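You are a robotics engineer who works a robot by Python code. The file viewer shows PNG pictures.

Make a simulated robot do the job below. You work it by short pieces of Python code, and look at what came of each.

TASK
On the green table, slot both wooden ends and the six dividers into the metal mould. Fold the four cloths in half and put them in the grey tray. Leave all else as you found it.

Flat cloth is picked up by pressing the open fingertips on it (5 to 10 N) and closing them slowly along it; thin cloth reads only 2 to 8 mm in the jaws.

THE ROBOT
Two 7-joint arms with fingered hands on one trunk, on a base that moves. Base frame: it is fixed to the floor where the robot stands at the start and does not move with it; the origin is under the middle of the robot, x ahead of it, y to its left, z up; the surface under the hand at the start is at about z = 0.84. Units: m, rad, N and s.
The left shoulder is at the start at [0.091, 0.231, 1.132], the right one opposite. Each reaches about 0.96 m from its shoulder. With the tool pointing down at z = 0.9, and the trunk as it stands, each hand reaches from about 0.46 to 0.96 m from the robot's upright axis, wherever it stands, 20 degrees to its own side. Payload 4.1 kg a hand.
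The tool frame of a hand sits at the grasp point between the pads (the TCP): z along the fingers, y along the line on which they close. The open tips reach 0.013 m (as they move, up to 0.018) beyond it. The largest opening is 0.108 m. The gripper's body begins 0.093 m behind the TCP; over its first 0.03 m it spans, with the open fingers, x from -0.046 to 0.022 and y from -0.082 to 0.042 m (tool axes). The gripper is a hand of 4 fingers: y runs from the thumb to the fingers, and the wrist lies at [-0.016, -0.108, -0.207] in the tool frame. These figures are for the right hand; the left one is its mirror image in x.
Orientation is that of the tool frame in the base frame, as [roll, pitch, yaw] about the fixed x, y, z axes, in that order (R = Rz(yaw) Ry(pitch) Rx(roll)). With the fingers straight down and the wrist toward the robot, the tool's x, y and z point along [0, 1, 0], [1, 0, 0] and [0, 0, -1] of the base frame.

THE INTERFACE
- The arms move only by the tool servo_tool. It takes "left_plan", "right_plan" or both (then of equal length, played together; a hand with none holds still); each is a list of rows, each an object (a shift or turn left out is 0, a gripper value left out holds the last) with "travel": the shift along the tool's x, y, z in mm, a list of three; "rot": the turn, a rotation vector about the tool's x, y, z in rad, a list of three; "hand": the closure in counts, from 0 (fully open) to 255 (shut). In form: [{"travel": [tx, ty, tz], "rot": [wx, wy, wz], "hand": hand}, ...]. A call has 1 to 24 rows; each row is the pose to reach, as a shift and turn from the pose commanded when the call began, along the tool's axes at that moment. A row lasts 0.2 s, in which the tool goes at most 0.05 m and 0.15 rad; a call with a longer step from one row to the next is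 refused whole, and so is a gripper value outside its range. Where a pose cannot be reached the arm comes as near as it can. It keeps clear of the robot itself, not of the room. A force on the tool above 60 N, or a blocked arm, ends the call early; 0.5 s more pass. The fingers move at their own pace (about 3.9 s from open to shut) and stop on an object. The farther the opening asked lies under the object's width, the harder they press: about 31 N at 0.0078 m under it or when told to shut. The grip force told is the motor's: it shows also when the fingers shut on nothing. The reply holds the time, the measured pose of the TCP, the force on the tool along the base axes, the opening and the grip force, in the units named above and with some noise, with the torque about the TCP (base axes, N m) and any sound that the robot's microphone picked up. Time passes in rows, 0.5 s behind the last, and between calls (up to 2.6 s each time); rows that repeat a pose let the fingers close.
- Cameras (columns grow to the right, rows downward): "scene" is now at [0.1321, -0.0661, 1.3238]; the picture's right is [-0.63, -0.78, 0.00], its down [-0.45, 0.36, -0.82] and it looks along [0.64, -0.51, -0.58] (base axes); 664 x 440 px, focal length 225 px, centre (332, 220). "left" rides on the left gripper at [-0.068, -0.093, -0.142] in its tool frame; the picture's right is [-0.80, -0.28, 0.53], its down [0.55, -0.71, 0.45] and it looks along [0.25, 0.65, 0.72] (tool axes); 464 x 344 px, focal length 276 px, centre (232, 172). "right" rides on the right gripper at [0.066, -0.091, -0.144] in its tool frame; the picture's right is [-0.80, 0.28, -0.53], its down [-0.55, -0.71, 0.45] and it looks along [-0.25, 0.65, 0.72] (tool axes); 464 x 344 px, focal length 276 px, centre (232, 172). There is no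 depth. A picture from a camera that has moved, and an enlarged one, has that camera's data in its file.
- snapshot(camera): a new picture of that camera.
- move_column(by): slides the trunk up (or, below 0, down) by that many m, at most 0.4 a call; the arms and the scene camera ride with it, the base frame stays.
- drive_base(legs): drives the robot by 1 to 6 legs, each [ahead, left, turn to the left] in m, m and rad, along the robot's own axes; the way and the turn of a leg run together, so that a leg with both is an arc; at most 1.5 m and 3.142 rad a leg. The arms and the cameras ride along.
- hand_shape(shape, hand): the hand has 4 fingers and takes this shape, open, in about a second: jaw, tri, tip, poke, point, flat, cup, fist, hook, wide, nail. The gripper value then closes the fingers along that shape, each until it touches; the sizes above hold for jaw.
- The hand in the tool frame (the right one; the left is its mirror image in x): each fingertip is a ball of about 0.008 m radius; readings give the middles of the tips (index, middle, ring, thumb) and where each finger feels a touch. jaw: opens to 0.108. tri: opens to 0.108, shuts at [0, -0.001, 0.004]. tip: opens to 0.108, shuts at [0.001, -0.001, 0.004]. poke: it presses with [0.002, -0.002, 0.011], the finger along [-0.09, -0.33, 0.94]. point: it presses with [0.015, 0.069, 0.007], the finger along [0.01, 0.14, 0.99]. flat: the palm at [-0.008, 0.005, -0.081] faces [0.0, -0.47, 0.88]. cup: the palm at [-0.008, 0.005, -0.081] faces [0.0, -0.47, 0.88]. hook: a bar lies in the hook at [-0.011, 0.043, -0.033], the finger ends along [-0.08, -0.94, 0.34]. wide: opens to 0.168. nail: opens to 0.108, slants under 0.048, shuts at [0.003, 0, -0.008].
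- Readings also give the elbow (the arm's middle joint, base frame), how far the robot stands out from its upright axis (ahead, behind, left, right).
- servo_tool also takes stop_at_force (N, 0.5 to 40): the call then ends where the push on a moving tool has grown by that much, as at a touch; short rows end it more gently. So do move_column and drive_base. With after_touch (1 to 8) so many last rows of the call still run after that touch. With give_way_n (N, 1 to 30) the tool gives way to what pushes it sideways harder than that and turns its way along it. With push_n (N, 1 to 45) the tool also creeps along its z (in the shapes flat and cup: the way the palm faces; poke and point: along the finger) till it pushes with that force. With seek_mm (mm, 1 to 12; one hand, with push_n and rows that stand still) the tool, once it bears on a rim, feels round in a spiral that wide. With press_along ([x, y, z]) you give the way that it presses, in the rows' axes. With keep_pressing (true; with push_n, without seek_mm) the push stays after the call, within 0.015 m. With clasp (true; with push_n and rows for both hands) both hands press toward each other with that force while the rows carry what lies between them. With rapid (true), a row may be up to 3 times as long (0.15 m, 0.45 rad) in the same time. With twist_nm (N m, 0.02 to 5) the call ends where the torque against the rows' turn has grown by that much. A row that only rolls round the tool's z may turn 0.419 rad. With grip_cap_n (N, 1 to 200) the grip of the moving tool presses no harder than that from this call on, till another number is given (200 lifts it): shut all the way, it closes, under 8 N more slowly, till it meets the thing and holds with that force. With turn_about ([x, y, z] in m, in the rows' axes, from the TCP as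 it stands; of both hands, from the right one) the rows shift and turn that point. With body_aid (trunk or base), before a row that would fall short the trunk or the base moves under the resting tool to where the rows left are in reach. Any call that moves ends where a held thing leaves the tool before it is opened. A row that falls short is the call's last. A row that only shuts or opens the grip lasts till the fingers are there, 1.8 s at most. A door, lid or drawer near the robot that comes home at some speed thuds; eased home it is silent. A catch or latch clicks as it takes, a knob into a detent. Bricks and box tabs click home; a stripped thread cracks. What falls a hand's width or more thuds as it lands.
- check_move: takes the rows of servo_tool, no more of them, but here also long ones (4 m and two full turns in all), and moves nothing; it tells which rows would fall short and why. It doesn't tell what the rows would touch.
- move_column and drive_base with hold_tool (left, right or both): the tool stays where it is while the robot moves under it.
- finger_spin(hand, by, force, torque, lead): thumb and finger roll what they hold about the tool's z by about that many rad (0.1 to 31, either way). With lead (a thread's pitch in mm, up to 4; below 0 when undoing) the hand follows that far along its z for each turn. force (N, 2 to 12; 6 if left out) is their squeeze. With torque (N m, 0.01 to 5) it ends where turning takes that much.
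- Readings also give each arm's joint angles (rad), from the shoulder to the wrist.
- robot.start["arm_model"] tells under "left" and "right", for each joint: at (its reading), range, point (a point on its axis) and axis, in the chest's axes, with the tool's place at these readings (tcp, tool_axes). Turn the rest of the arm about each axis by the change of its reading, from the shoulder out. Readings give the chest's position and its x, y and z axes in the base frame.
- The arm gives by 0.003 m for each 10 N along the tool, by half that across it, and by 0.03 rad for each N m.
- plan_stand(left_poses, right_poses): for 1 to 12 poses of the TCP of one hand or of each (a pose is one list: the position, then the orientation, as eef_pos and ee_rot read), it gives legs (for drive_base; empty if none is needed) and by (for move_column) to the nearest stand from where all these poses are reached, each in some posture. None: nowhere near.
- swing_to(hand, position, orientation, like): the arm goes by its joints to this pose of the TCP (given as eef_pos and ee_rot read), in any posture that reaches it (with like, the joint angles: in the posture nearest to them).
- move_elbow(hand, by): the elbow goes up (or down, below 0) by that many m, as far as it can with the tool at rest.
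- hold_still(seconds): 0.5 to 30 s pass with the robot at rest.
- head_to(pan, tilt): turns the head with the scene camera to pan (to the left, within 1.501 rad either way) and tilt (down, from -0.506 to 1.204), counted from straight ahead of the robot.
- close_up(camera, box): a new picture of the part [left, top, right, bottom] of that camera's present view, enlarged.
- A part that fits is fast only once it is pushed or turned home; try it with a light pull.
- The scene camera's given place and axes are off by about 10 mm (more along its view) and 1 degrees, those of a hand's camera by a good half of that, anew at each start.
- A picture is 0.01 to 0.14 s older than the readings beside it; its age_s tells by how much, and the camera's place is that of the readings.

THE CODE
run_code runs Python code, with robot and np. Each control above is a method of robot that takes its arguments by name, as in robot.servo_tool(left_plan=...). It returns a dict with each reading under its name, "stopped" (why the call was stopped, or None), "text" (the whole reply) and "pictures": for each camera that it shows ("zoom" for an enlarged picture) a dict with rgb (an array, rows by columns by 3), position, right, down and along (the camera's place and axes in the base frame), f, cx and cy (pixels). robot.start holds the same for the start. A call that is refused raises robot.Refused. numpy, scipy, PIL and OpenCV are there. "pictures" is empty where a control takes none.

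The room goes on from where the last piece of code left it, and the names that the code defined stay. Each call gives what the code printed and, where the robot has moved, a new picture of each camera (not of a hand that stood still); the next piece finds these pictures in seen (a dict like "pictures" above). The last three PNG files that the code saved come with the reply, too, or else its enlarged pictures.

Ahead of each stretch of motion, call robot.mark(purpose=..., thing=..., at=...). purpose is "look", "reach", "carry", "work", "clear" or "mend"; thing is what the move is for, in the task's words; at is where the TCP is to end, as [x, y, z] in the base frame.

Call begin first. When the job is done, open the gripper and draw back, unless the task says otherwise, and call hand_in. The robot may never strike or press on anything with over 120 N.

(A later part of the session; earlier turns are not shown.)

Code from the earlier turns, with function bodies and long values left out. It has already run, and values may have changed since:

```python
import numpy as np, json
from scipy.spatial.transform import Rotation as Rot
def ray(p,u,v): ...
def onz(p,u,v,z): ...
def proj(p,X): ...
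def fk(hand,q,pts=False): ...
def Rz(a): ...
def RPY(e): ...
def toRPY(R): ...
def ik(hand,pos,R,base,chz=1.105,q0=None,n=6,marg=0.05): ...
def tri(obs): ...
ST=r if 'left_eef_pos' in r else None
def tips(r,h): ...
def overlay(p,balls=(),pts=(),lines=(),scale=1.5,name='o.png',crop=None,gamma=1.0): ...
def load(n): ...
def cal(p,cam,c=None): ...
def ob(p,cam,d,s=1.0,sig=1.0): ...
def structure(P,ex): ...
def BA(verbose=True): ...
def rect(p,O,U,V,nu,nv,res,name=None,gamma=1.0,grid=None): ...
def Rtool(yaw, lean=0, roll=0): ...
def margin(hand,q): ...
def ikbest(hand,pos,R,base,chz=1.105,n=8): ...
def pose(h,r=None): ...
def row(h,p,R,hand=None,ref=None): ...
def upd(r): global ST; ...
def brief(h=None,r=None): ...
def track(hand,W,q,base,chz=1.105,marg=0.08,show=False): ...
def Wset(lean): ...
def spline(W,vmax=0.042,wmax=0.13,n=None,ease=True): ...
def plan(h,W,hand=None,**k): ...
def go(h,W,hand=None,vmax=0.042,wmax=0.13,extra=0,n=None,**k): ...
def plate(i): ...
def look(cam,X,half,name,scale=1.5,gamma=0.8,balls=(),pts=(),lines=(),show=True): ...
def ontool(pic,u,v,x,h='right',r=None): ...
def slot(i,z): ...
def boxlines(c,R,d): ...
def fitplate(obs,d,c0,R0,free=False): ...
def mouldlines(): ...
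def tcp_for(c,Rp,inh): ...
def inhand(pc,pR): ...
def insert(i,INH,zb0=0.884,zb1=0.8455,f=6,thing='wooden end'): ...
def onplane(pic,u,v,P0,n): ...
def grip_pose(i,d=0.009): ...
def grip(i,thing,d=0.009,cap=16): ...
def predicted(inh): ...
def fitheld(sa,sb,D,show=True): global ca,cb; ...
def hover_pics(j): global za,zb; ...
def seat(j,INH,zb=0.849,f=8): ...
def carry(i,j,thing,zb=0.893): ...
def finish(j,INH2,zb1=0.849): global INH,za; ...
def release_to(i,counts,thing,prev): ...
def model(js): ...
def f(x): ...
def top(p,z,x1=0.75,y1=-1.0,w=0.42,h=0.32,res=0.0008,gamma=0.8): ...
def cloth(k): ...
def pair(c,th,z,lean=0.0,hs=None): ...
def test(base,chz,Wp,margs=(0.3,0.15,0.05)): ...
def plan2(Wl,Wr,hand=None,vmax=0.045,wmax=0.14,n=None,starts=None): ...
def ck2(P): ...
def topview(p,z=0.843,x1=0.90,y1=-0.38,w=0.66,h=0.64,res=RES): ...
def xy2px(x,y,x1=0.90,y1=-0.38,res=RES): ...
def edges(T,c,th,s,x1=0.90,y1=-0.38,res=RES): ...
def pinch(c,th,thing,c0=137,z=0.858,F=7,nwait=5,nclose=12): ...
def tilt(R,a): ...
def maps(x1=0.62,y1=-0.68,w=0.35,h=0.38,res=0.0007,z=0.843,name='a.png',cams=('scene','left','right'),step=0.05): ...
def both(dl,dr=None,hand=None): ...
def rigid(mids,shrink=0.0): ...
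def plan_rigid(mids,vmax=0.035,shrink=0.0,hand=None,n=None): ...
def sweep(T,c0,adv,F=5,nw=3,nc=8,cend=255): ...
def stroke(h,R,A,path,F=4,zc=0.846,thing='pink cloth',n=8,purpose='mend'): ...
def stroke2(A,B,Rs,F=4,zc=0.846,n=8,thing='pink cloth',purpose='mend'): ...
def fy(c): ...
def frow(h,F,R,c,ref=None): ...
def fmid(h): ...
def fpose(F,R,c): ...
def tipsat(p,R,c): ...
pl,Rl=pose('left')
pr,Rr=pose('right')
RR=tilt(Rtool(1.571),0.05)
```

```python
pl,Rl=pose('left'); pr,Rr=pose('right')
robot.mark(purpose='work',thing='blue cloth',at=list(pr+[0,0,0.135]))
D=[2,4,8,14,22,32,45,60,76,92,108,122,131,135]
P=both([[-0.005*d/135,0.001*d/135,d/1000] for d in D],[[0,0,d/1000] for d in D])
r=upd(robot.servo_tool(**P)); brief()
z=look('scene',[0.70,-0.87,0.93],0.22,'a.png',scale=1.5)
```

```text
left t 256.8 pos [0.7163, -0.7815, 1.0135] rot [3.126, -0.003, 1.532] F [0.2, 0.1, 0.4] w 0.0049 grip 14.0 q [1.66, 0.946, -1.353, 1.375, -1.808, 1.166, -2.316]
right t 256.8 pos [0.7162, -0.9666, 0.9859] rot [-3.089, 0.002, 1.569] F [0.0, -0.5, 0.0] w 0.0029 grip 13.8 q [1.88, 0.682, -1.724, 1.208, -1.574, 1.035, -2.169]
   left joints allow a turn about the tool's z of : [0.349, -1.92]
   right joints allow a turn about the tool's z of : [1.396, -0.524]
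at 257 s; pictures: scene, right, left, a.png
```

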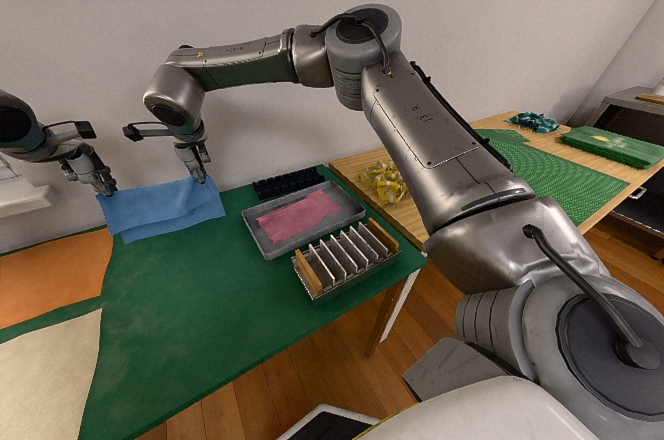

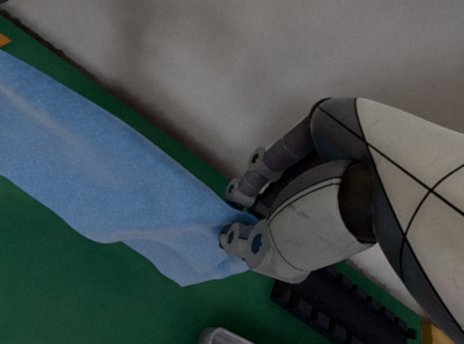

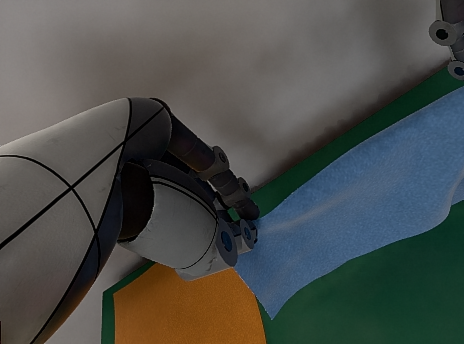

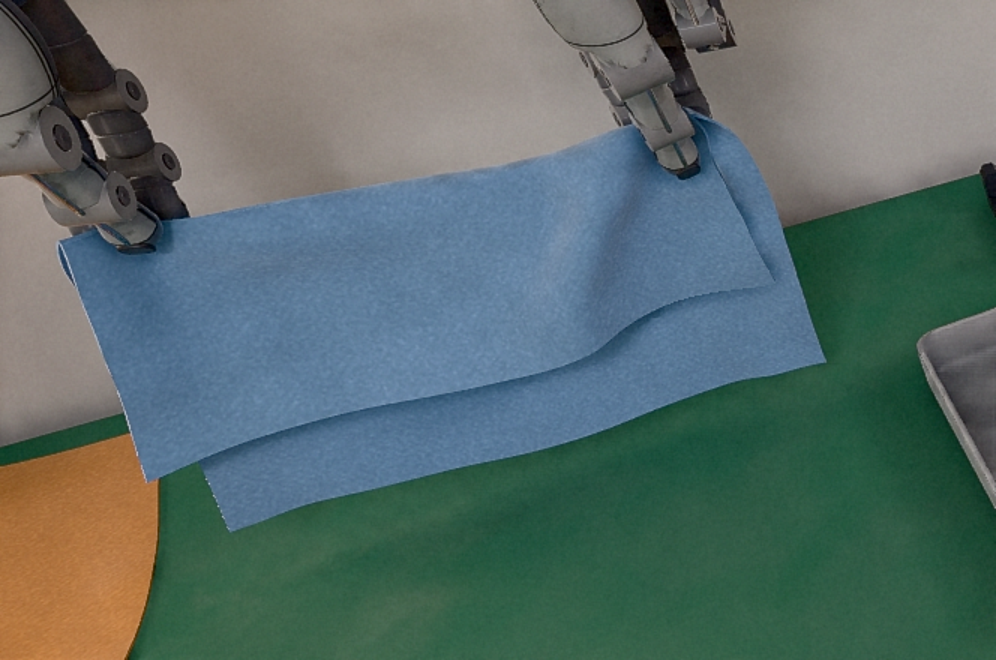

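```python
zc=cal(z,'scene'); L=cal(seen['left'],'left'); Rr_c=cal(seen['right'],'right')
NL,e=tri([(zc,147/1.5,482/1.5),(L,273,320)]); print('NL',NL,e)
NR,e=tri([(zc,775/1.5,283/1.5),(Rr_c,183,286)]); print('NR',NR,e)
def onx(p,u,v,x):
    o,d=ray(p,u,v); return o+d*(x-o[0])/d[0]
for x in (0.70,0.71,0.72,0.73,0.74):
    print(x,'FL',onx(zc,230/1.5,530/1.5,x),'FR',onx(zc,826/1.5,362/1.5,x),'TL',onx(zc,60/1.5,243/1.5,x),'TR',onx(zc,710/1.5,120/1.5,x),'NR',onx(zc,775/1.5,283/1.5,x))
```

```text
NL [ 0.6809 -0.7424  0.924 ] [np.float64(0.0007), np.float64(0.0007)]
NR [ 0.6879 -0.975   0.9168] [np.float64(0.0057), np.float64(0.0057)]
0.7 FL [ 0.7    -0.7438  0.8749] FR [ 0.7   -0.988  0.856] TL [ 0.7    -0.7663  1.0202] TR [ 0.7    -0.9818  1.0023] NR [ 0.7    -0.9803  0.9114]
0.71 FL [ 0.71   -0.7399  0.8674] FR [ 0.71   -0.9882  0.8482] TL [ 0.71   -0.7628  1.0152] TR [ 0.71   -0.9819  0.9969] NR [ 0.71   -0.9804  0.9046]
0.72 FL [ 0.72   -0.7361  0.8599] FR [ 0.72   -0.9885  0.8404] TL [ 0.72   -0.7593  1.0101] TR [ 0.72   -0.982   0.9916] NR [ 0.72   -0.9805  0.8977]
0.73 FL [ 0.73   -0.7322  0.8524] FR [ 0.73   -0.9887  0.8326] TL [ 0.73   -0.7558  1.0051] TR [ 0.73   -0.9821  0.9862] NR [ 0.73   -0.9806  0.8908]
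0.74 FL [ 0.74   -0.7283  0.8449] FR [ 0.74   -0.9889  0.8248] TL [ 0.74   -0.7523  1.    ] TR [ 0.74   -0.9823  0.9809] NR [ 0.74   -0.9807  0.8839]
at 257 s; pictures: none, as the robot has not moved
```

```python
z_before=zc; m_before=(pose('left')[0]+pose('right')[0])/2
P=plan_rigid([([0.685,-0.915,1.04],0,0),([0.59,-1.07,1.045],0,0),([0.542,-1.185,1.03],0,0),([0.535,-1.203,1.004],0,0)],vmax=0.032)
if ck2(P):
    robot.mark(purpose='carry',thing='blue cloth',at=[0.535,-1.295,0.99])
    r=upd(robot.servo_tool(**P)); brief()
    z=look('scene',[0.55,-1.2,0.92],0.22,'a.png',scale=1.5)
```

```text
14 ['every row is in reach']
left t 261.6 pos [0.5355, -1.1103, 1.0173] rot [3.126, -0.005, 1.532] F [1.4, 0.6, 0.3] w 0.0049 grip 13.7 q [1.943, 0.332, -1.358, 1.424, -1.861, 1.468, -1.646]
right t 261.6 pos [0.5362, -1.296, 0.9902] rot [-3.086, 0.003, 1.571] F [-0.8, -1.3, 0.9] w 0.0029 grip 14.3 q [1.861, 1.641, -1.812, 1.899, -1.604, 0.939, -2.471]
   left joints allow a turn about the tool's z of : [1.047, -1.047]
   right joints allow a turn about the tool's z of : [5.76, -0.175]
at 262 s; pictures: scene, right, left, a.png
```

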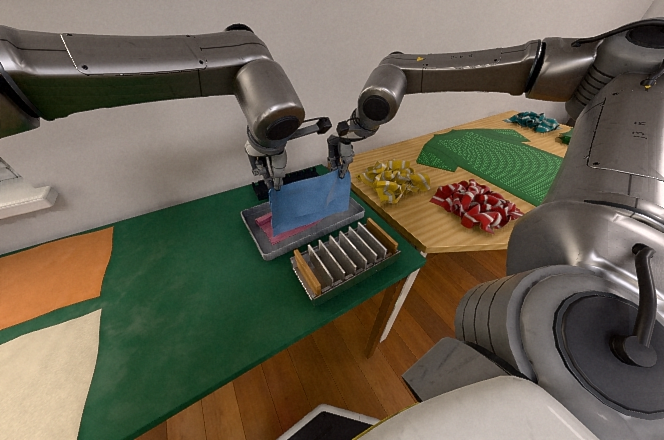

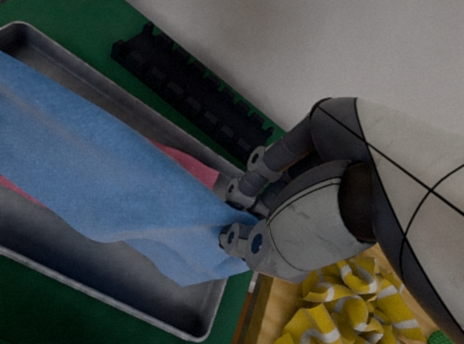

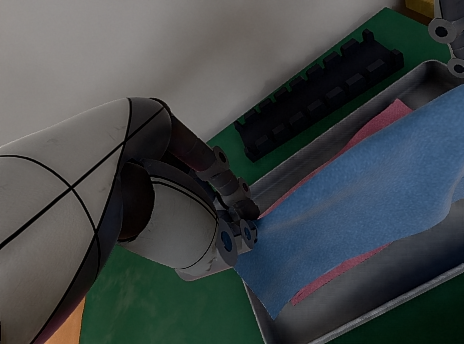

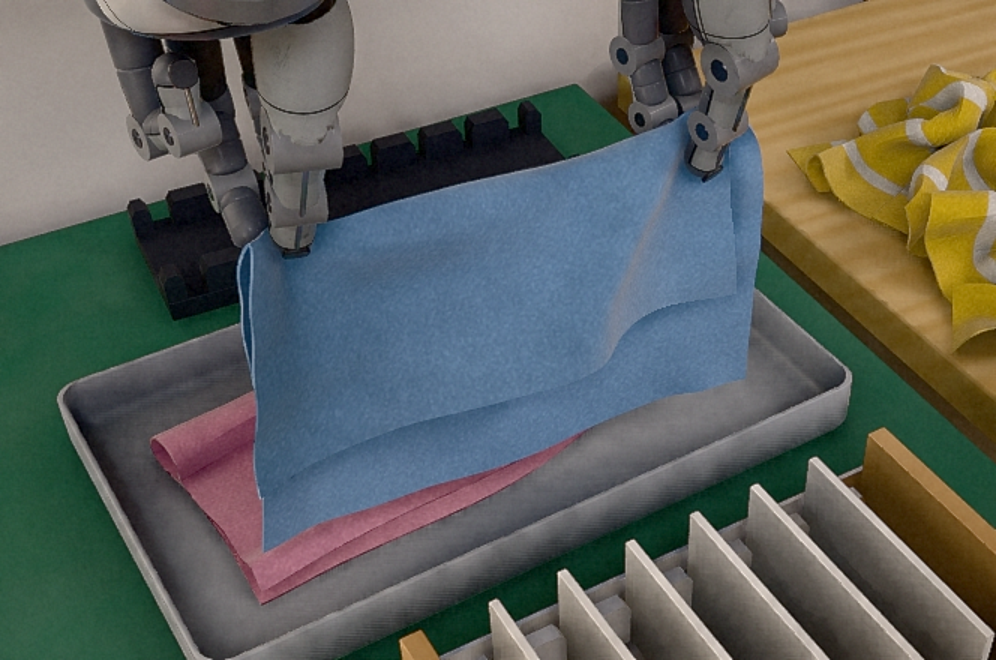

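```python
zc2=cal(z,'scene'); m_now=(pose('left')[0]+pose('right')[0])/2
zb=dict(z_before); zb['position']=np.array(zb['position'])+(m_now-m_before)
for nm,a,b in [('NL',(147,482),(262,498)),('FL',(230,530),(265,552)),('NR',(775,283),(735,297)),('FR',(826,362),(746,378)),('TL',(60,243),(243,250))]:
    X,e=tri([(zb,a[0]/1.5,a[1]/1.5),(zc2,b[0]/1.5,b[1]/1.5)]); h='left' if nm[1]=='L' else 'right'
    print(nm,X,e,X-pose(h)[0])
for nm,b in [('pinkNLlow',(260,603)),('pinkNLtop',(262,590)),('pinkcrease',(152,440))]: print(nm,onz(zc2,b[0]/1.5,b[1]/1.5,0.846))
```

```text
NL [ 0.4991 -1.0712  0.9289] [np.float64(0.0002), np.float64(0.0002)] [-0.0364  0.0391 -0.0884]
FL [ 0.5206 -1.0724  0.8779] [np.float64(0.0002), np.float64(0.0002)] [-0.0149  0.0379 -0.1394]
NR [ 0.5208 -1.3093  0.9142] [np.float64(0.0004), np.float64(0.0004)] [-0.0154 -0.0133 -0.076 ]
FR [ 0.5172 -1.3172  0.8625] [np.float64(0.0005), np.float64(0.0005)] [-0.019  -0.0212 -0.1277]
TL [ 0.5287 -1.0918  1.0188] [np.float64(0.0008), np.float64(0.0008)] [-0.0068  0.0185  0.0015]
pinkNLlow [ 0.5238 -1.0659  0.846 ]
pinkNLtop [ 0.5303 -1.0694  0.846 ]
pinkcrease [ 0.647  -1.0613  0.846 ]
at 262 s; pictures: none, as the robot has not moved
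```

```python
pl,Rl=pose('left'); pr,Rr=pose('right')
yl,yr=-1.1095,-1.296
WL=[(np.array([0.541,yl,0.986]),Rl),(np.array([0.561,yl,0.962]),Rl),(np.array([0.562,yl,0.941]),Rl)]
WR=[(np.array([0.543,yr,0.974]),Rr),(np.array([0.558,yr,0.950]),Rr),(np.array([0.552,yr,0.929]),Rr)]
P=plan2(WL,WR,vmax=0.012)
if ck2(P):
    robot.mark(purpose='carry',thing='blue cloth',at=list(WR[-1][0]))
    r=upd(robot.servo_tool(**P)); brief()
    z=look('scene',[0.56,-1.19,0.88],0.2,'a.png',scale=1.7)
```

```text
9 ['every row is in reach']
left t 264.1 pos [0.5616, -1.1095, 0.9414] rot [3.126, -0.005, 1.532] F [0.9, -1.2, -0.2] w 0.0049 grip 14.0 q [1.843, 0.286, -1.438, 1.388, -1.955, 1.374, -1.621]
right t 264.1 pos [0.552, -1.2956, 0.9295] rot [-3.088, 0.004, 1.571] F [0.3, 0.2, 2.5] w 0.0029 grip 13.9 q [1.745, 1.573, -1.833, 1.876, -1.705, 0.822, -2.395]
   left joints allow a turn about the tool's z of : [1.047, -1.047]
   right joints allow a turn about the tool's z of : [5.934, -0.175]
at 264 s; pictures: scene, right, left, a.png
```

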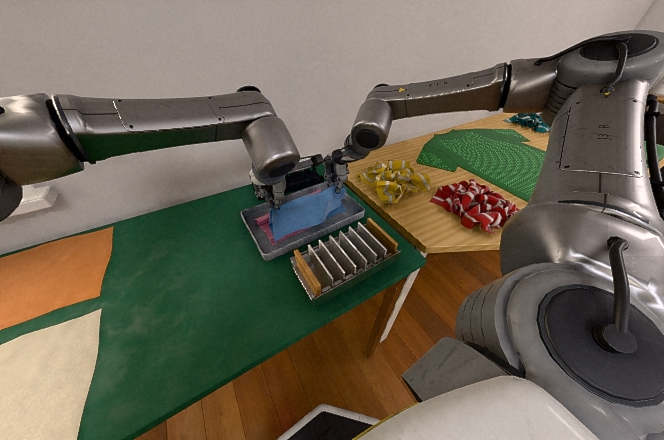

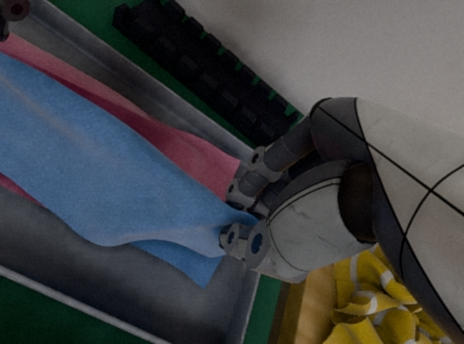

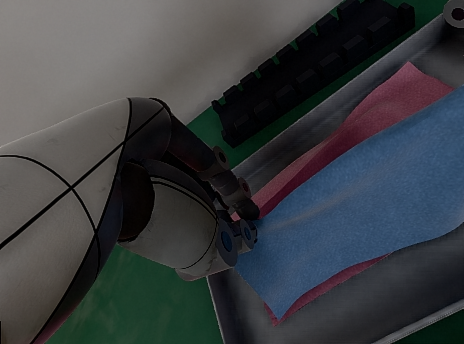

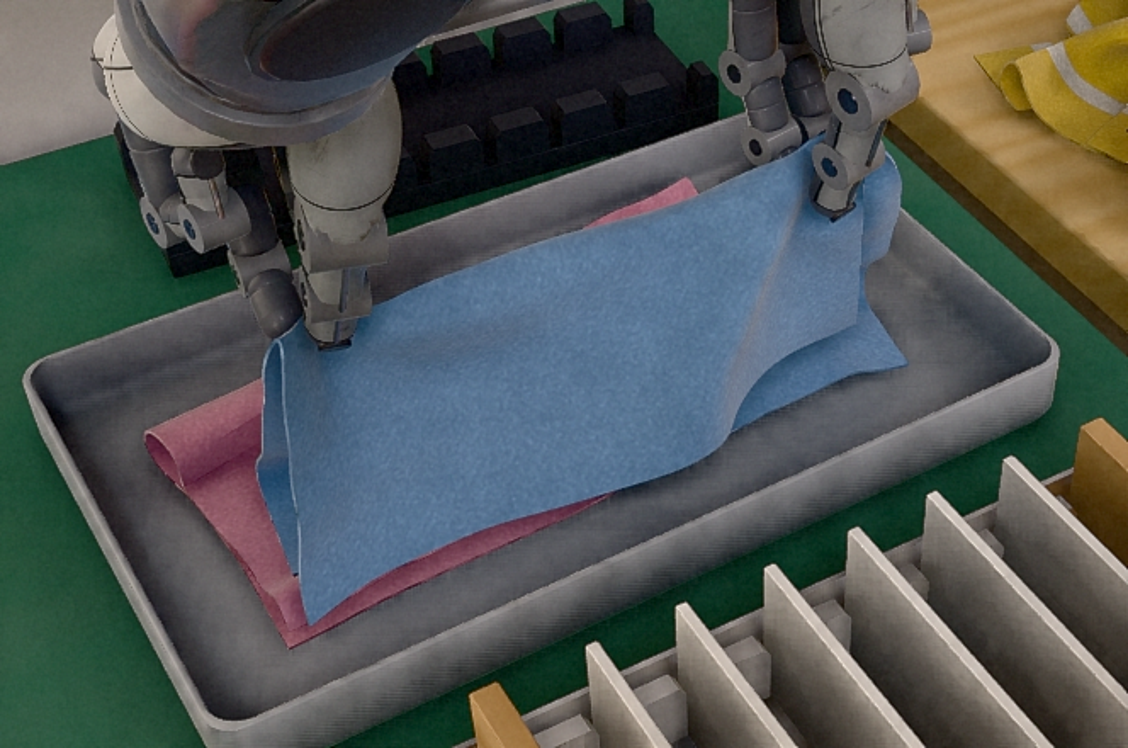

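```python
zc3=cal(z,'scene'); L=cal(seen['left'],'left'); Rc=cal(seen['right'],'right'); s=1.7
print('FL',onz(zc3,293/s,576/s,0.848))
print('NL',tri([(zc3,308/s,625/s),(L,273,319)]))
print('FR',tri([(zc3,905/s,365/s),(Rc,204,288)]))
print('NR',tri([(zc3,857/s,325/s),(Rc,210,258)]))
a=look('scene',[0.55,-1.08,0.87],0.07,'a.png',scale=1.3)
b=look('scene',[0.54,-1.29,0.87],0.08,'b.png',scale=1.3)
c=look('right',[0.53,-1.27,0.86],0.08,'c.png',scale=2)
```

```text
FL [ 0.5503 -1.0791  0.848 ]
NL (array([ 0.5258, -1.073 ,  0.8515]), [np.float64(0.0019), np.float64(0.0019)])
FR (array([ 0.5331, -1.3228,  0.8429]), [np.float64(0.0004), np.float64(0.0004)])
NR (array([ 0.5564, -1.3155,  0.8496]), [np.float64(0.0), np.float64(0.0)])
at 265 s; pictures: a.png, b.png, c.png
```

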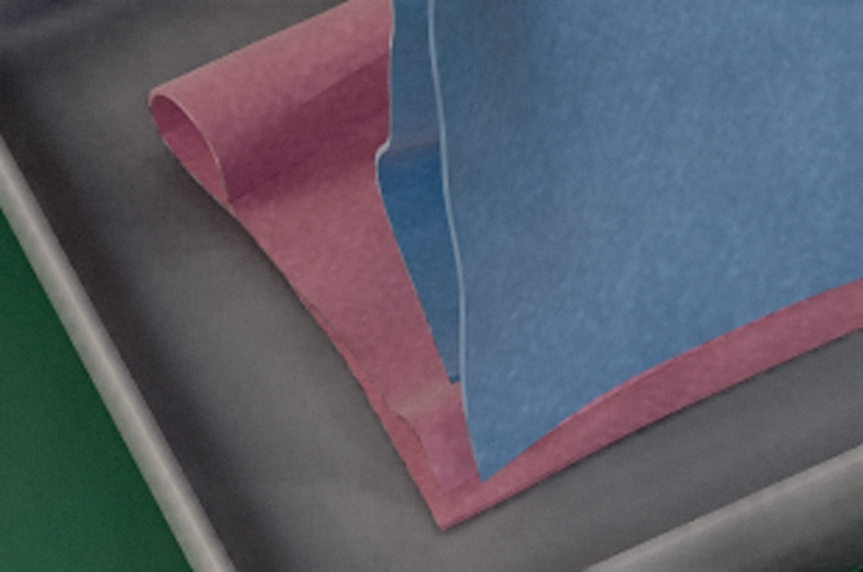

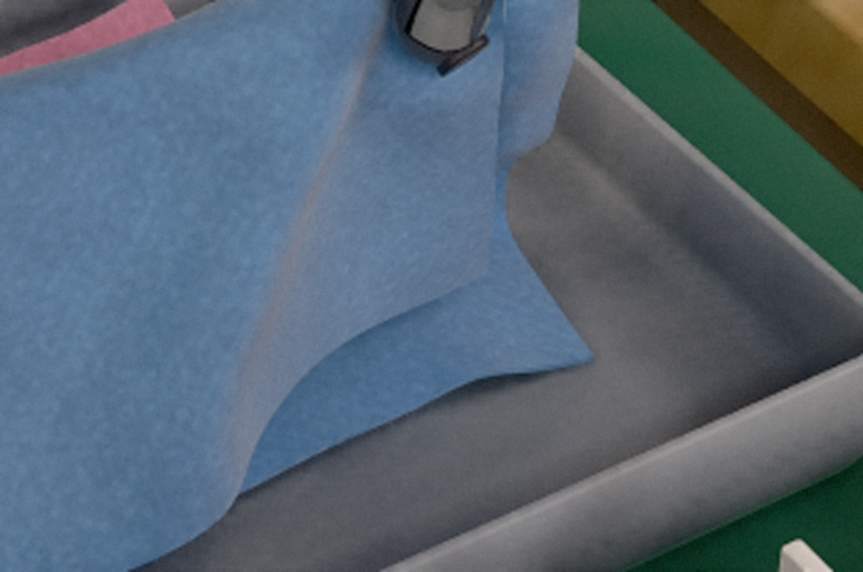

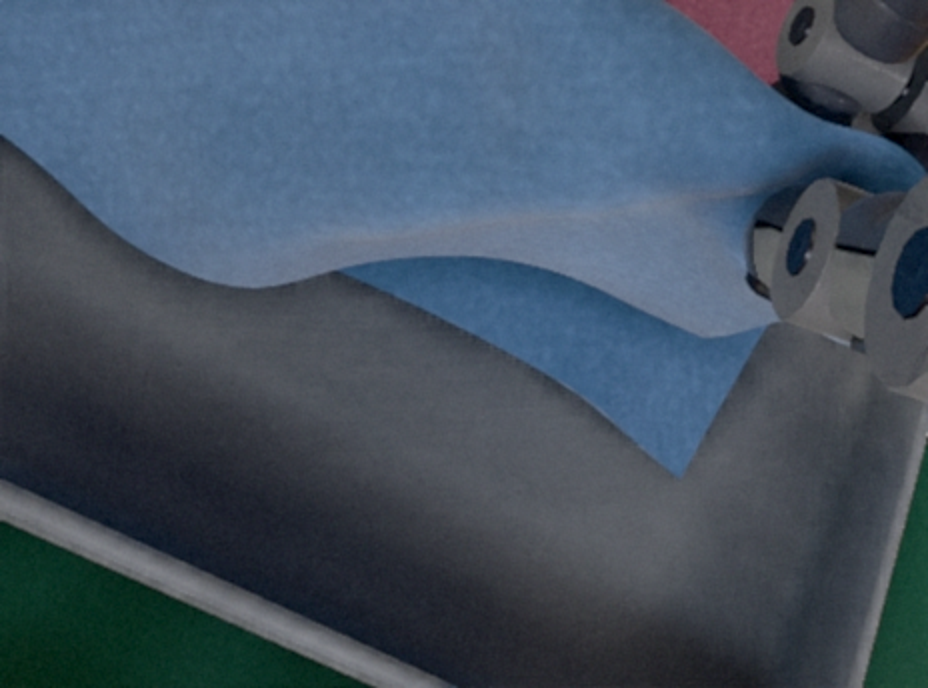

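```python
pl,Rl=pose('left'); pr,Rr=pose('right')
def keep(a,b,d,ym):
    dy=np.sqrt(d*d-(a[0]-b[0])**2-(a[1]-b[1])**2)
    return np.array([a[0],ym+dy/2,a[1]]),np.array([b[0],ym-dy/2,b[1]])
ym=-1.2035
A=[keep((0.562,0.942),(0.540,0.933),0.189,ym),keep((0.565,0.940),(0.530,0.931),0.190,ym),keep((0.572,0.934),(0.534,0.922),0.190,ym)]
P=plan2([(a,Rl) for a,b in A],[(b,Rr) for a,b in A],vmax=0.008)
if ck2(P):
    robot.mark(purpose='carry',thing='blue cloth',at=list(A[-1][1]))
    r=upd(robot.servo_tool(**P)); brief()
    z=look('scene',[0.56,-1.19,0.88],0.2,'a.png',scale=1.7)
    c=look('right',[0.53,-1.27,0.86],0.08,'c.png',scale=2)
```

```text
6 ['every row is in reach']
left t 266.4 pos [0.5723, -1.111, 0.9343] rot [3.126, -0.005, 1.532] F [1.9, 1.4, -0.9] w 0.0049 grip 13.7 q [1.831, 0.276, -1.445, 1.351, -1.963, 1.354, -1.646]
right t 266.4 pos [0.5346, -1.2969, 0.9221] rot [-3.088, 0.004, 1.571] F [-2.1, -0.7, 0.7] w 0.0029 grip 14.0 q [1.768, 1.604, -1.876, 1.93, -1.74, 0.808, -2.356]
   left joints allow a turn about the tool's z of : [1.047, -1.047]
   right joints allow a turn about the tool's z of : [0.698, -0.349]
at 266 s; pictures: scene, right, left, a.png, c.png
```

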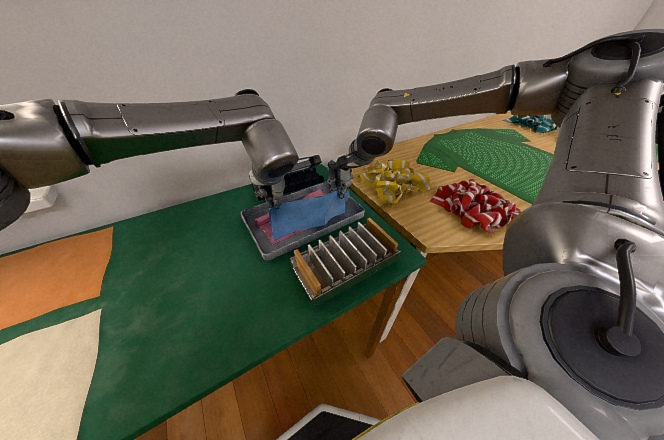

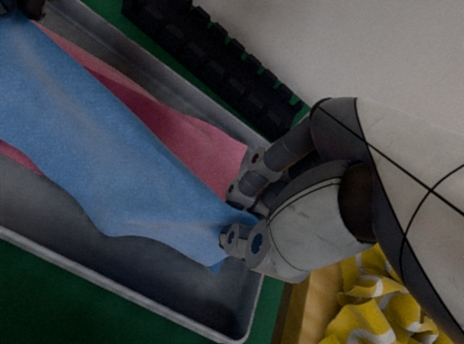

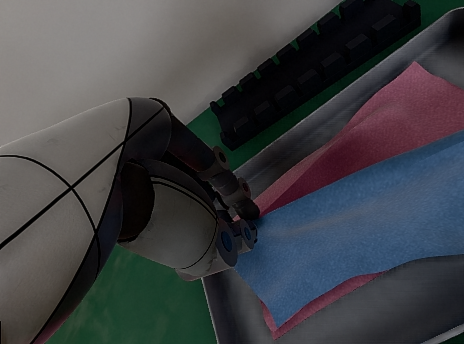

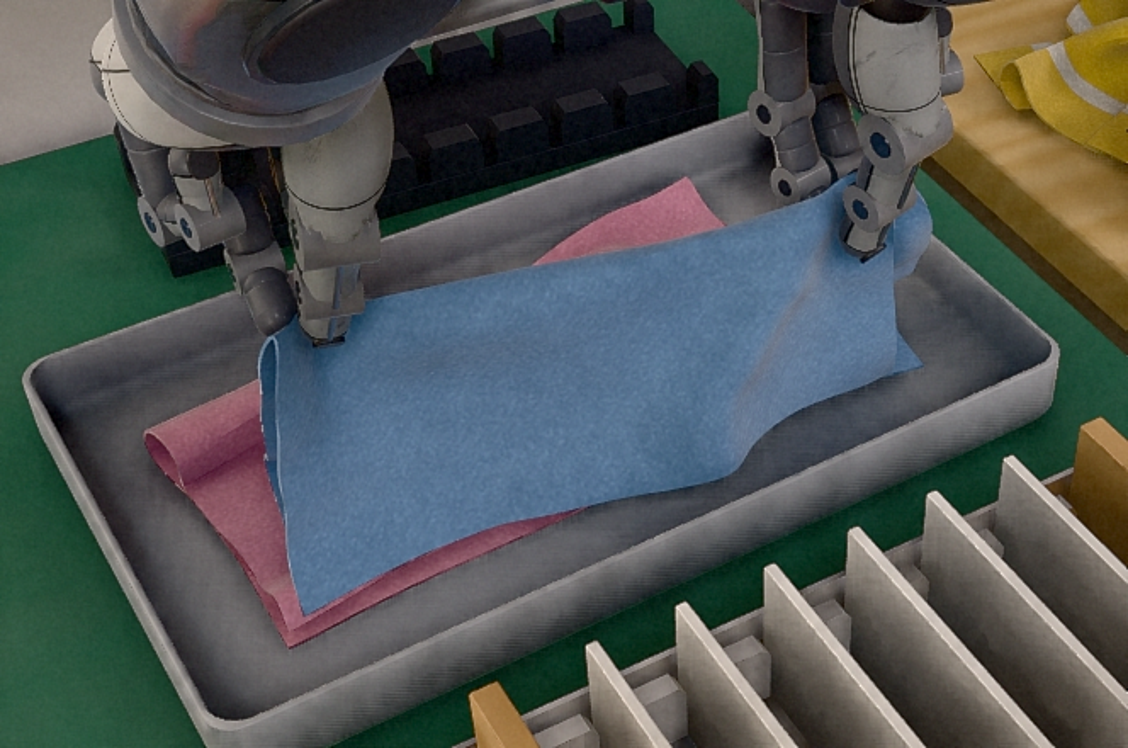

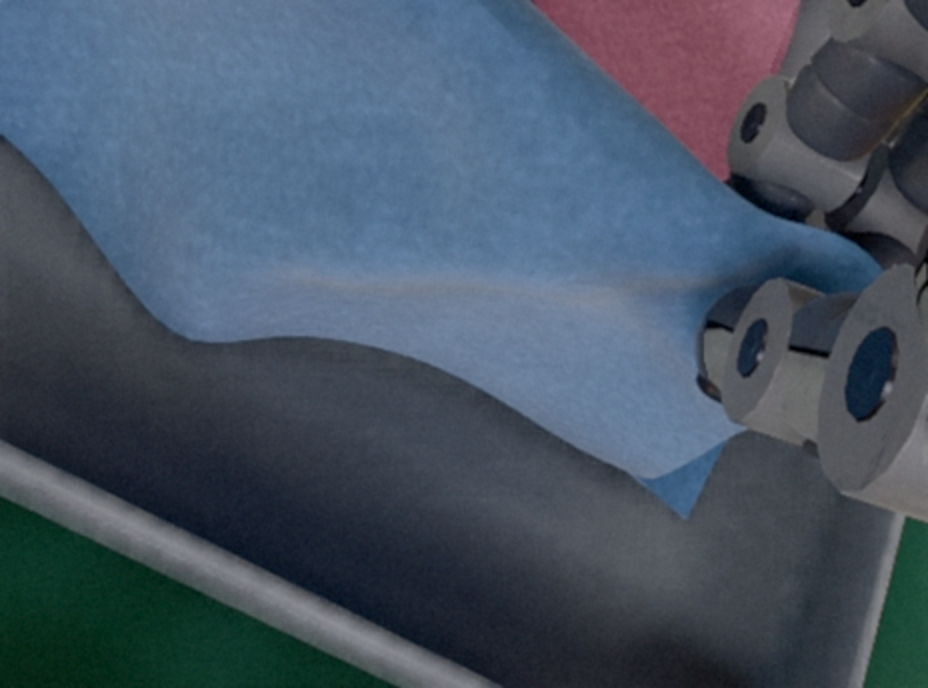

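```python
pl,Rl=pose('left'); pr,Rr=pose('right')
A=[keep((0.592,0.922),(0.556,0.912),0.190,ym),keep((0.618,0.900),(0.583,0.893),0.190,ym),keep((0.636,0.881),(0.602,0.876),0.190,ym)]
P=plan2([(a,Rl) for a,b in A],[(b,Rr) for a,b in A],vmax=0.012)
if ck2(P):
    robot.mark(purpose='carry',thing='blue cloth',at=list(A[-1][1]))
    r=upd(robot.servo_tool(**P)); brief()
    z=look('scene',[0.57,-1.19,0.86],0.2,'a.png',scale=1.7)
    maps(0.70,-1.01,.37,.24,.0008,z=.846,name='b.png')
```

```text
8 ['every row is in reach']
left t 268.6 pos [0.6361, -1.1102, 0.8808] rot [3.126, -0.005, 1.531] F [1.4, 0.2, 1.1] w 0.0049 grip 13.7 q [1.737, 0.211, -1.487, 1.122, -2.009, 1.222, -1.782]
right t 268.6 pos [0.6018, -1.2963, 0.8755] rot [-3.086, 0.003, 1.571] F [-2.1, -0.5, 1.5] w 0.0029 grip 14.1 q [1.651, 1.424, -1.866, 1.705, -1.723, 0.702, -2.395]
   left joints allow a turn about the tool's z of : [0.873, -0.873]
   right joints allow a turn about the tool's z of : [5.934, -0.175]
at 269 s; pictures: scene, right, left, a.png, b.png
```

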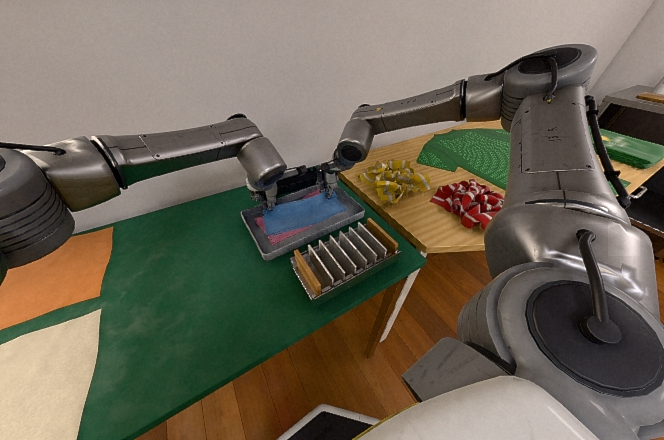

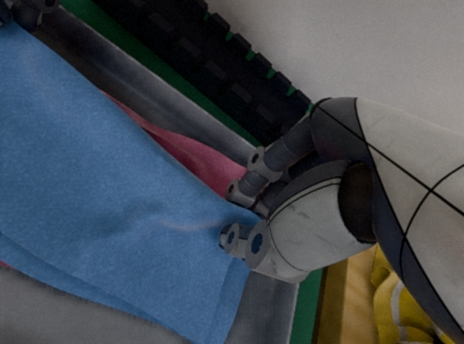

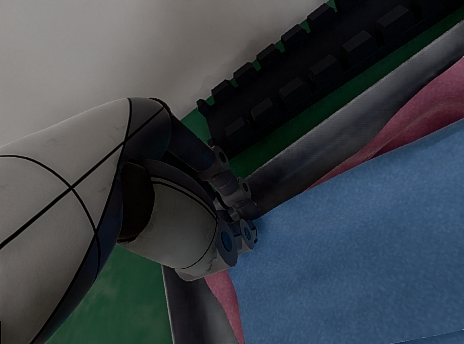

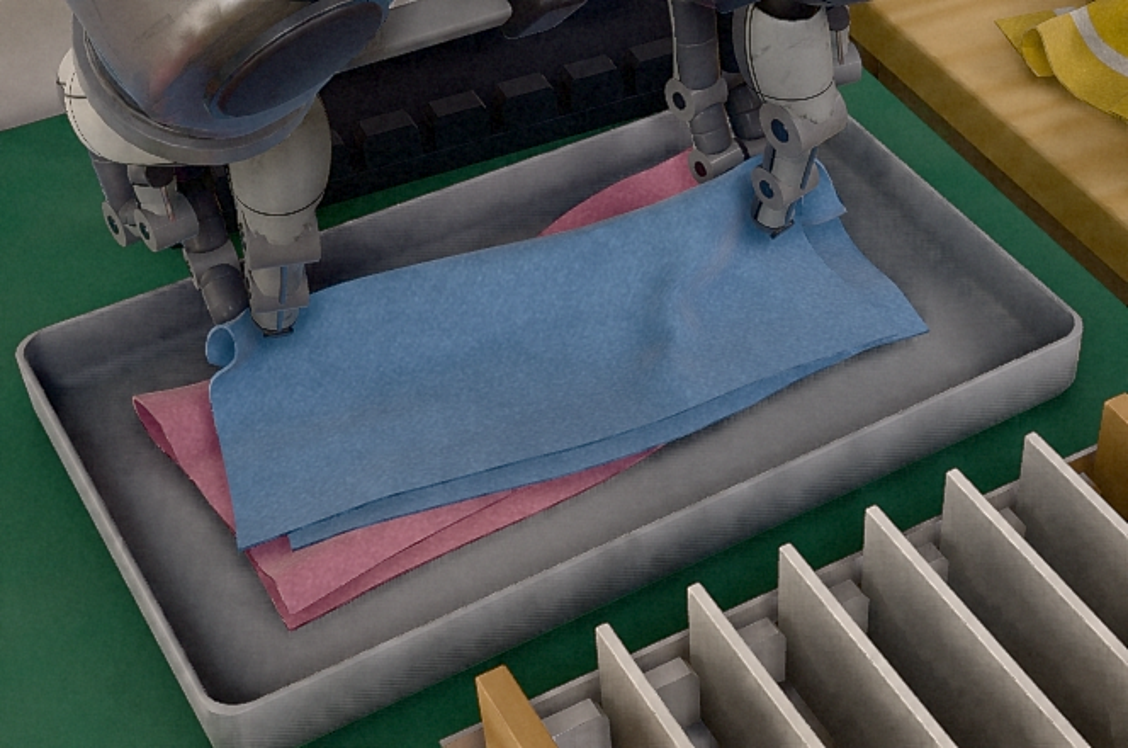

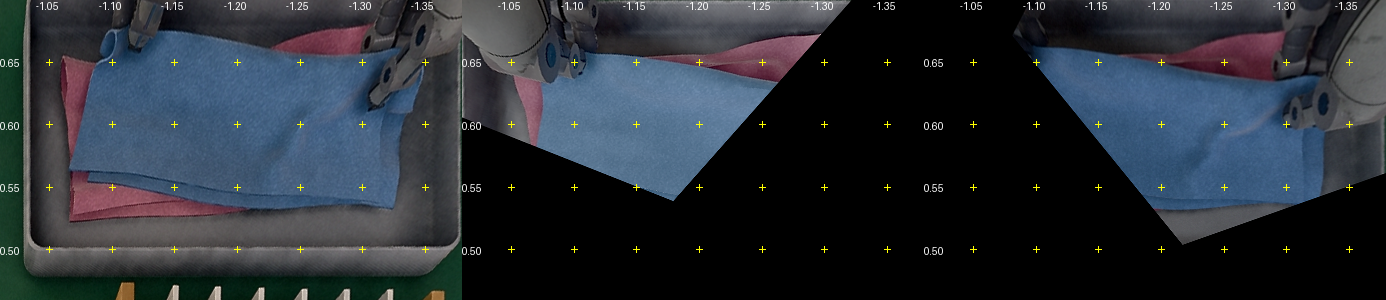

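```python
pl,Rl=pose('left'); pr,Rr=pose('right')
robot.mark(purpose='clear',thing='blue cloth',at=list(pr+[0,0.01,0.09]))
D=[(0,0,0,215),(-0.001,0,0.001,190),(-0.002,0,0.004,175),(-0.002,0,0.012,165),(-0.002,0.001,0.028,150),(-0.002,0.003,0.05,135),(-0.002,0.006,0.075,120),(-0.002,0.01,0.09,110)]
P=dict(left_plan=[row('left',pl+d[:3],Rl,d[3]) for d in np.array(D)],right_plan=[row('right',pr+d[:3],Rr,d[3]) for d in np.array(D)])
r=upd(robot.servo_tool(**P)); brief()
z=look('scene',[0.57,-1.19,0.86],0.2,'a.png',scale=1.7)
maps(0.70,-1.01,.37,.24,.0008,z=.848,name='b.png')
```

```text
left t 271.4 pos [0.6344, -1.1001, 0.9704] rot [3.126, -0.005, 1.532] F [1.3, -1.2, 0.0] w 0.0536 grip 0.0 q [1.841, 0.291, -1.419, 1.154, -1.908, 1.306, -1.859]
right t 271.4 pos [0.5998, -1.2859, 0.9658] rot [-3.087, 0.004, 1.571] F [-0.4, -0.8, -1.0] w 0.056 grip 0.1 q [1.799, 1.478, -1.826, 1.714, -1.583, 0.864, -2.496]
   left joints allow a turn about the tool's z of : [0.873, -0.873]
   right joints allow a turn about the tool's z of : [5.934, -0.175]
at 271 s; pictures: scene, right, left, a.png, b.png
```

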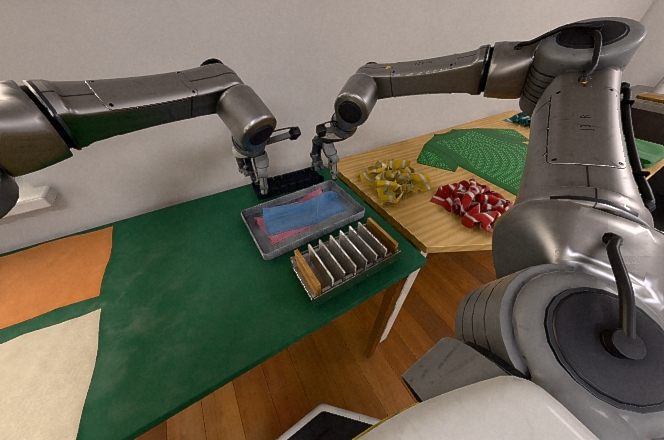

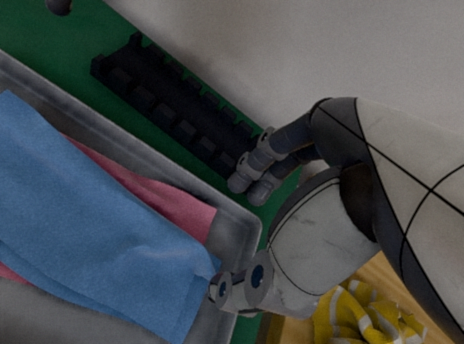

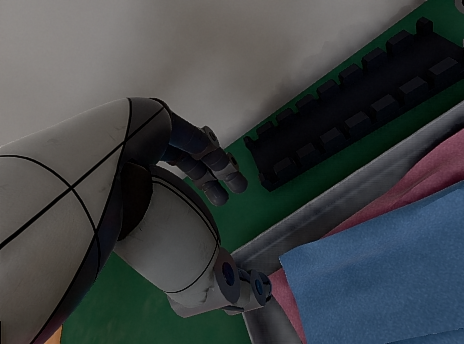

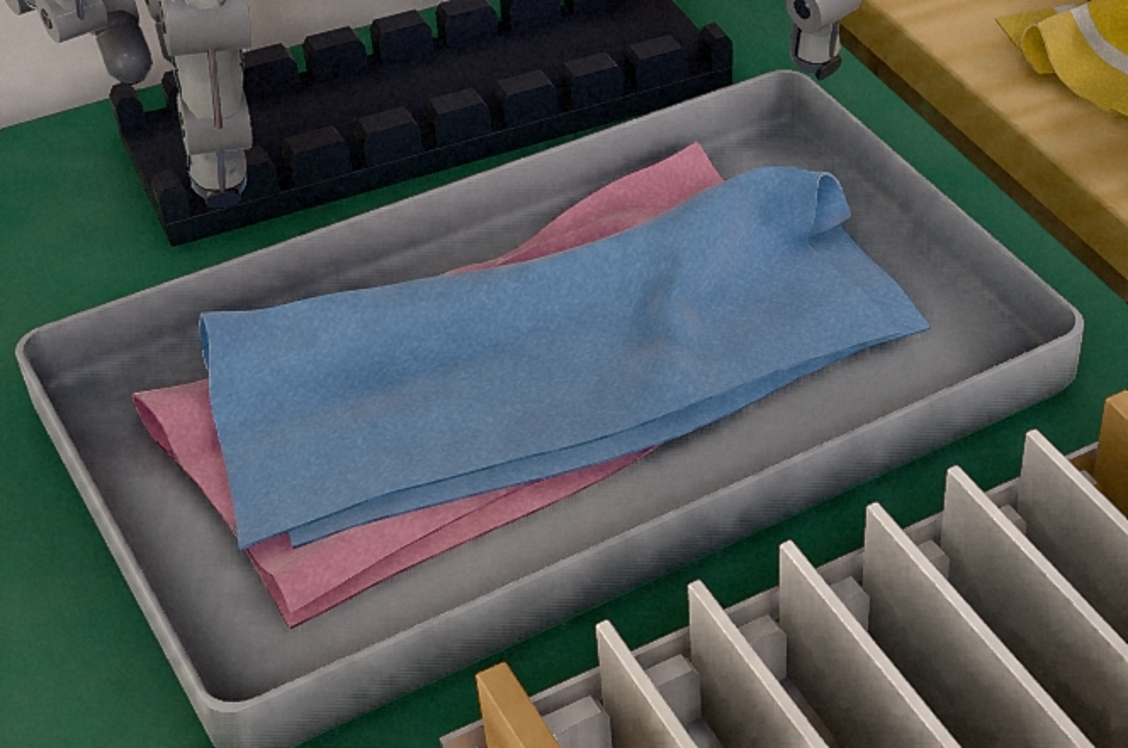

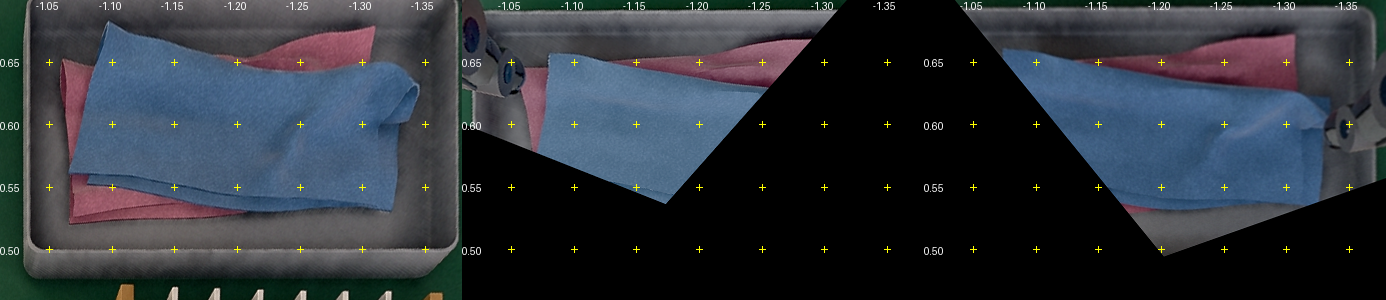

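```python
a=look('scene',[0.61,-1.30,0.86],0.07,'a.png',scale=1.3)
b=look('right',[0.60,-1.28,0.86],0.09,'b.png',scale=2)
c=look('scene',[0.64,-1.09,0.86],0.07,'c.png',scale=1.3)
zc4=cal(z,'scene'); L=cal(seen['left'],'left'); Rc=cal(seen['right'],'right'); s=1.7
print('crestL',tri([(zc4,201/s,314/s),(L,279,258),(Rc,8,91)]))
```

```text
crestL (array([ 0.6441, -1.0892,  0.8778]), [np.float64(0.0011), np.float64(0.0009), np.float64(0.0011)])
at 271 s; pictures: a.png, b.png, c.png
```

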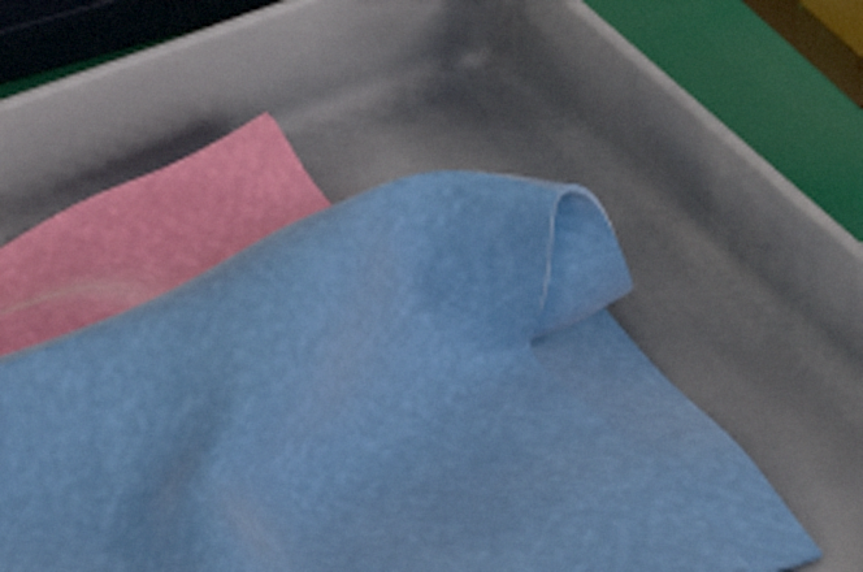

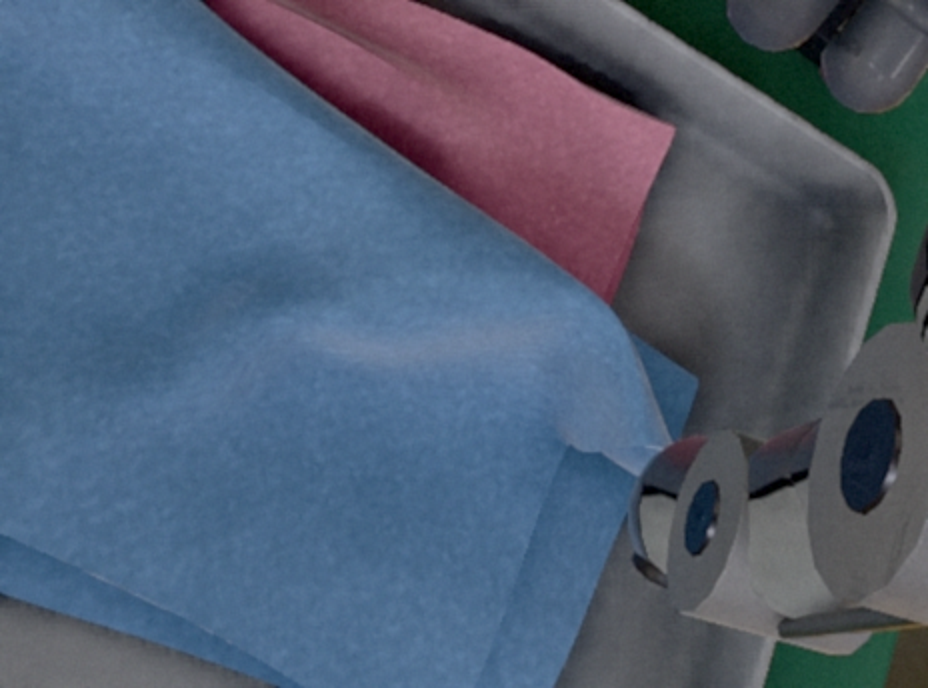

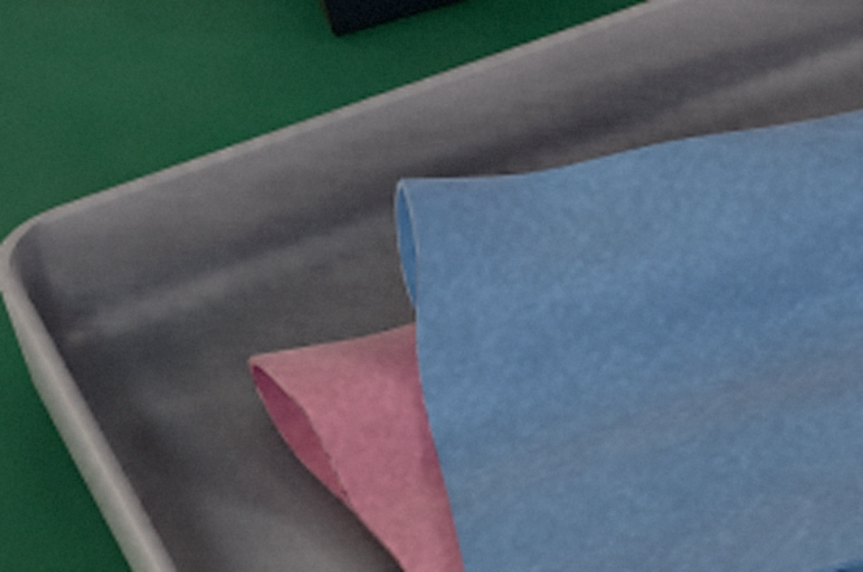

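```python
print(ST['robot x, y, heading'],ST['chest position'],ST['stands out'],ST['trunk travel left (down, up)'])
def lst(p,R): return [float(x) for x in p]+[float(x) for x in Rot.from_matrix(R).as_euler('xyz')]
for names in (['o','t'],['c','t'],['o','c','t']):
    Lp=[];Rp=[]
    for k in names:
        if k=='t': Gs=[pair((0.535,-1.2),0,1.0),pair((0.63,-1.2),0,0.88)]
        else:
            c,th=cloth(k); Gs=[pair(c,th,0.853),pair(c,th,1.0)]
        for g in Gs: Lp.append(lst(*g['left'])); Rp.append(lst(*g['right']))
    r=robot.plan_stand(left_poses=Lp,right_poses=Rp); print(names,r['text'][:400])
```

```text
[-0.033, -0.9278, -0.006] [-0.0272, -0.9281, 1.1027] [0.74, 0.29, 0.31, 0.63] [-0.61, 0.33]
['o', 't'] legs: [[0.15, 0.075, 0.0]]
by: 0.1
['c', 't'] legs: []
by: 0.1
['o', 'c', 't'] legs: [[0.15, 0.075, 0.0]]
by: 0.2
at 271 s; pictures: scene
```

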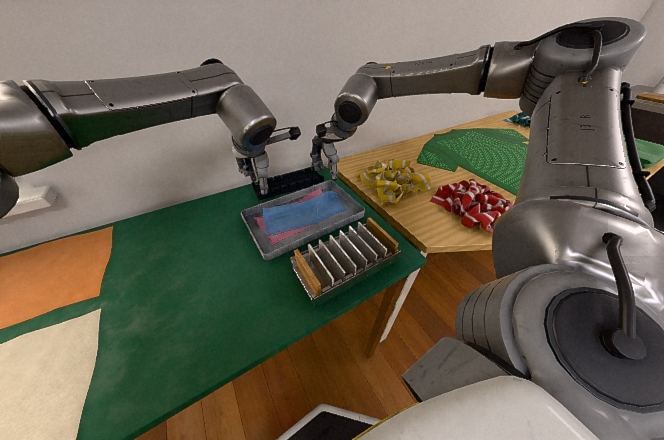

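```python
co,tho=cloth('o'); cc,thc=cloth('c')
Wp=[pair(co,tho,0.853),pair(co,tho,1.01),pair(cc,thc,0.853),pair(cc,thc,1.01),pair((0.535,-1.2),0,1.02),pair((0.55,-1.2),0,0.94),pair((0.63,-1.2),0,0.88)]
import time; t0=time.time()
for bx in (-0.033,0.03):
  for by in (-0.86,-0.82):
    for chz in (1.105,1.2):
        print(bx,by,chz,test((bx,by,0),chz,Wp))
print(time.time()-t0)
```

```text
-0.033 -0.86 1.105 {'left': [-0.002, -0.013, 0.3, 0.3, 0.3, 0.3, 0.3], 'right': [0.3, 0.3, 0.3, 0.3, 0.15, 0.3, 0.15]}
-0.033 -0.86 1.2 {'left': [-0.005, -0.004, 0.3, 0.3, 0.3, 0.3, 0.3], 'right': [0.15, 0.3, 0.3, 0.3, 0.3, 0.3, 0.3]}
-0.033 -0.82 1.105 {'left': [0.15, 0.05, 0.3, 0.3, 0.3, 0.3, 0.15], 'right': [0.3, 0.3, 0.3, 0.3, 0.05, 0.05, 0.05]}
-0.033 -0.82 1.2 {'left': [0.15, 0.15, 0.3, 0.3, 0.3, 0.3, 0.15], 'right': [0.3, 0.3, 0.3, 0.3, 0.15, 0.15, 0.05]}
0.03 -0.86 1.105 {'left': [0.15, 0.05, 0.15, 0.15, 0.3, 0.3, 0.3], 'right': [0.3, 0.3, 0.3, 0.3, 0.15, 0.3, 0.3]}
0.03 -0.86 1.2 {'left': [0.3, 0.15, 0.3, 0.15, 0.3, 0.3, 0.3], 'right': [0.3, 0.3, 0.3, 0.3, 0.3, 0.3, 0.3]}
0.03 -0.82 1.105 {'left': [0.3, 0.15, 0.05, 0.15, 0.3, 0.3, 0.3], 'right': [0.3, 0.3, 0.3, 0.3, 0.05, 0.15, 0.15]}
0.03 -0.82 1.2 {'left': [0.3, 0.3, 0.15, 0.05, 0.3, 0.3, 0.15], 'right': [0.3, 0.3, 0.3, 0.3, 0.15, 0.3, 0.3]}
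5.047731399536133
at 271 s; pictures: none, as the robot has not moved
```

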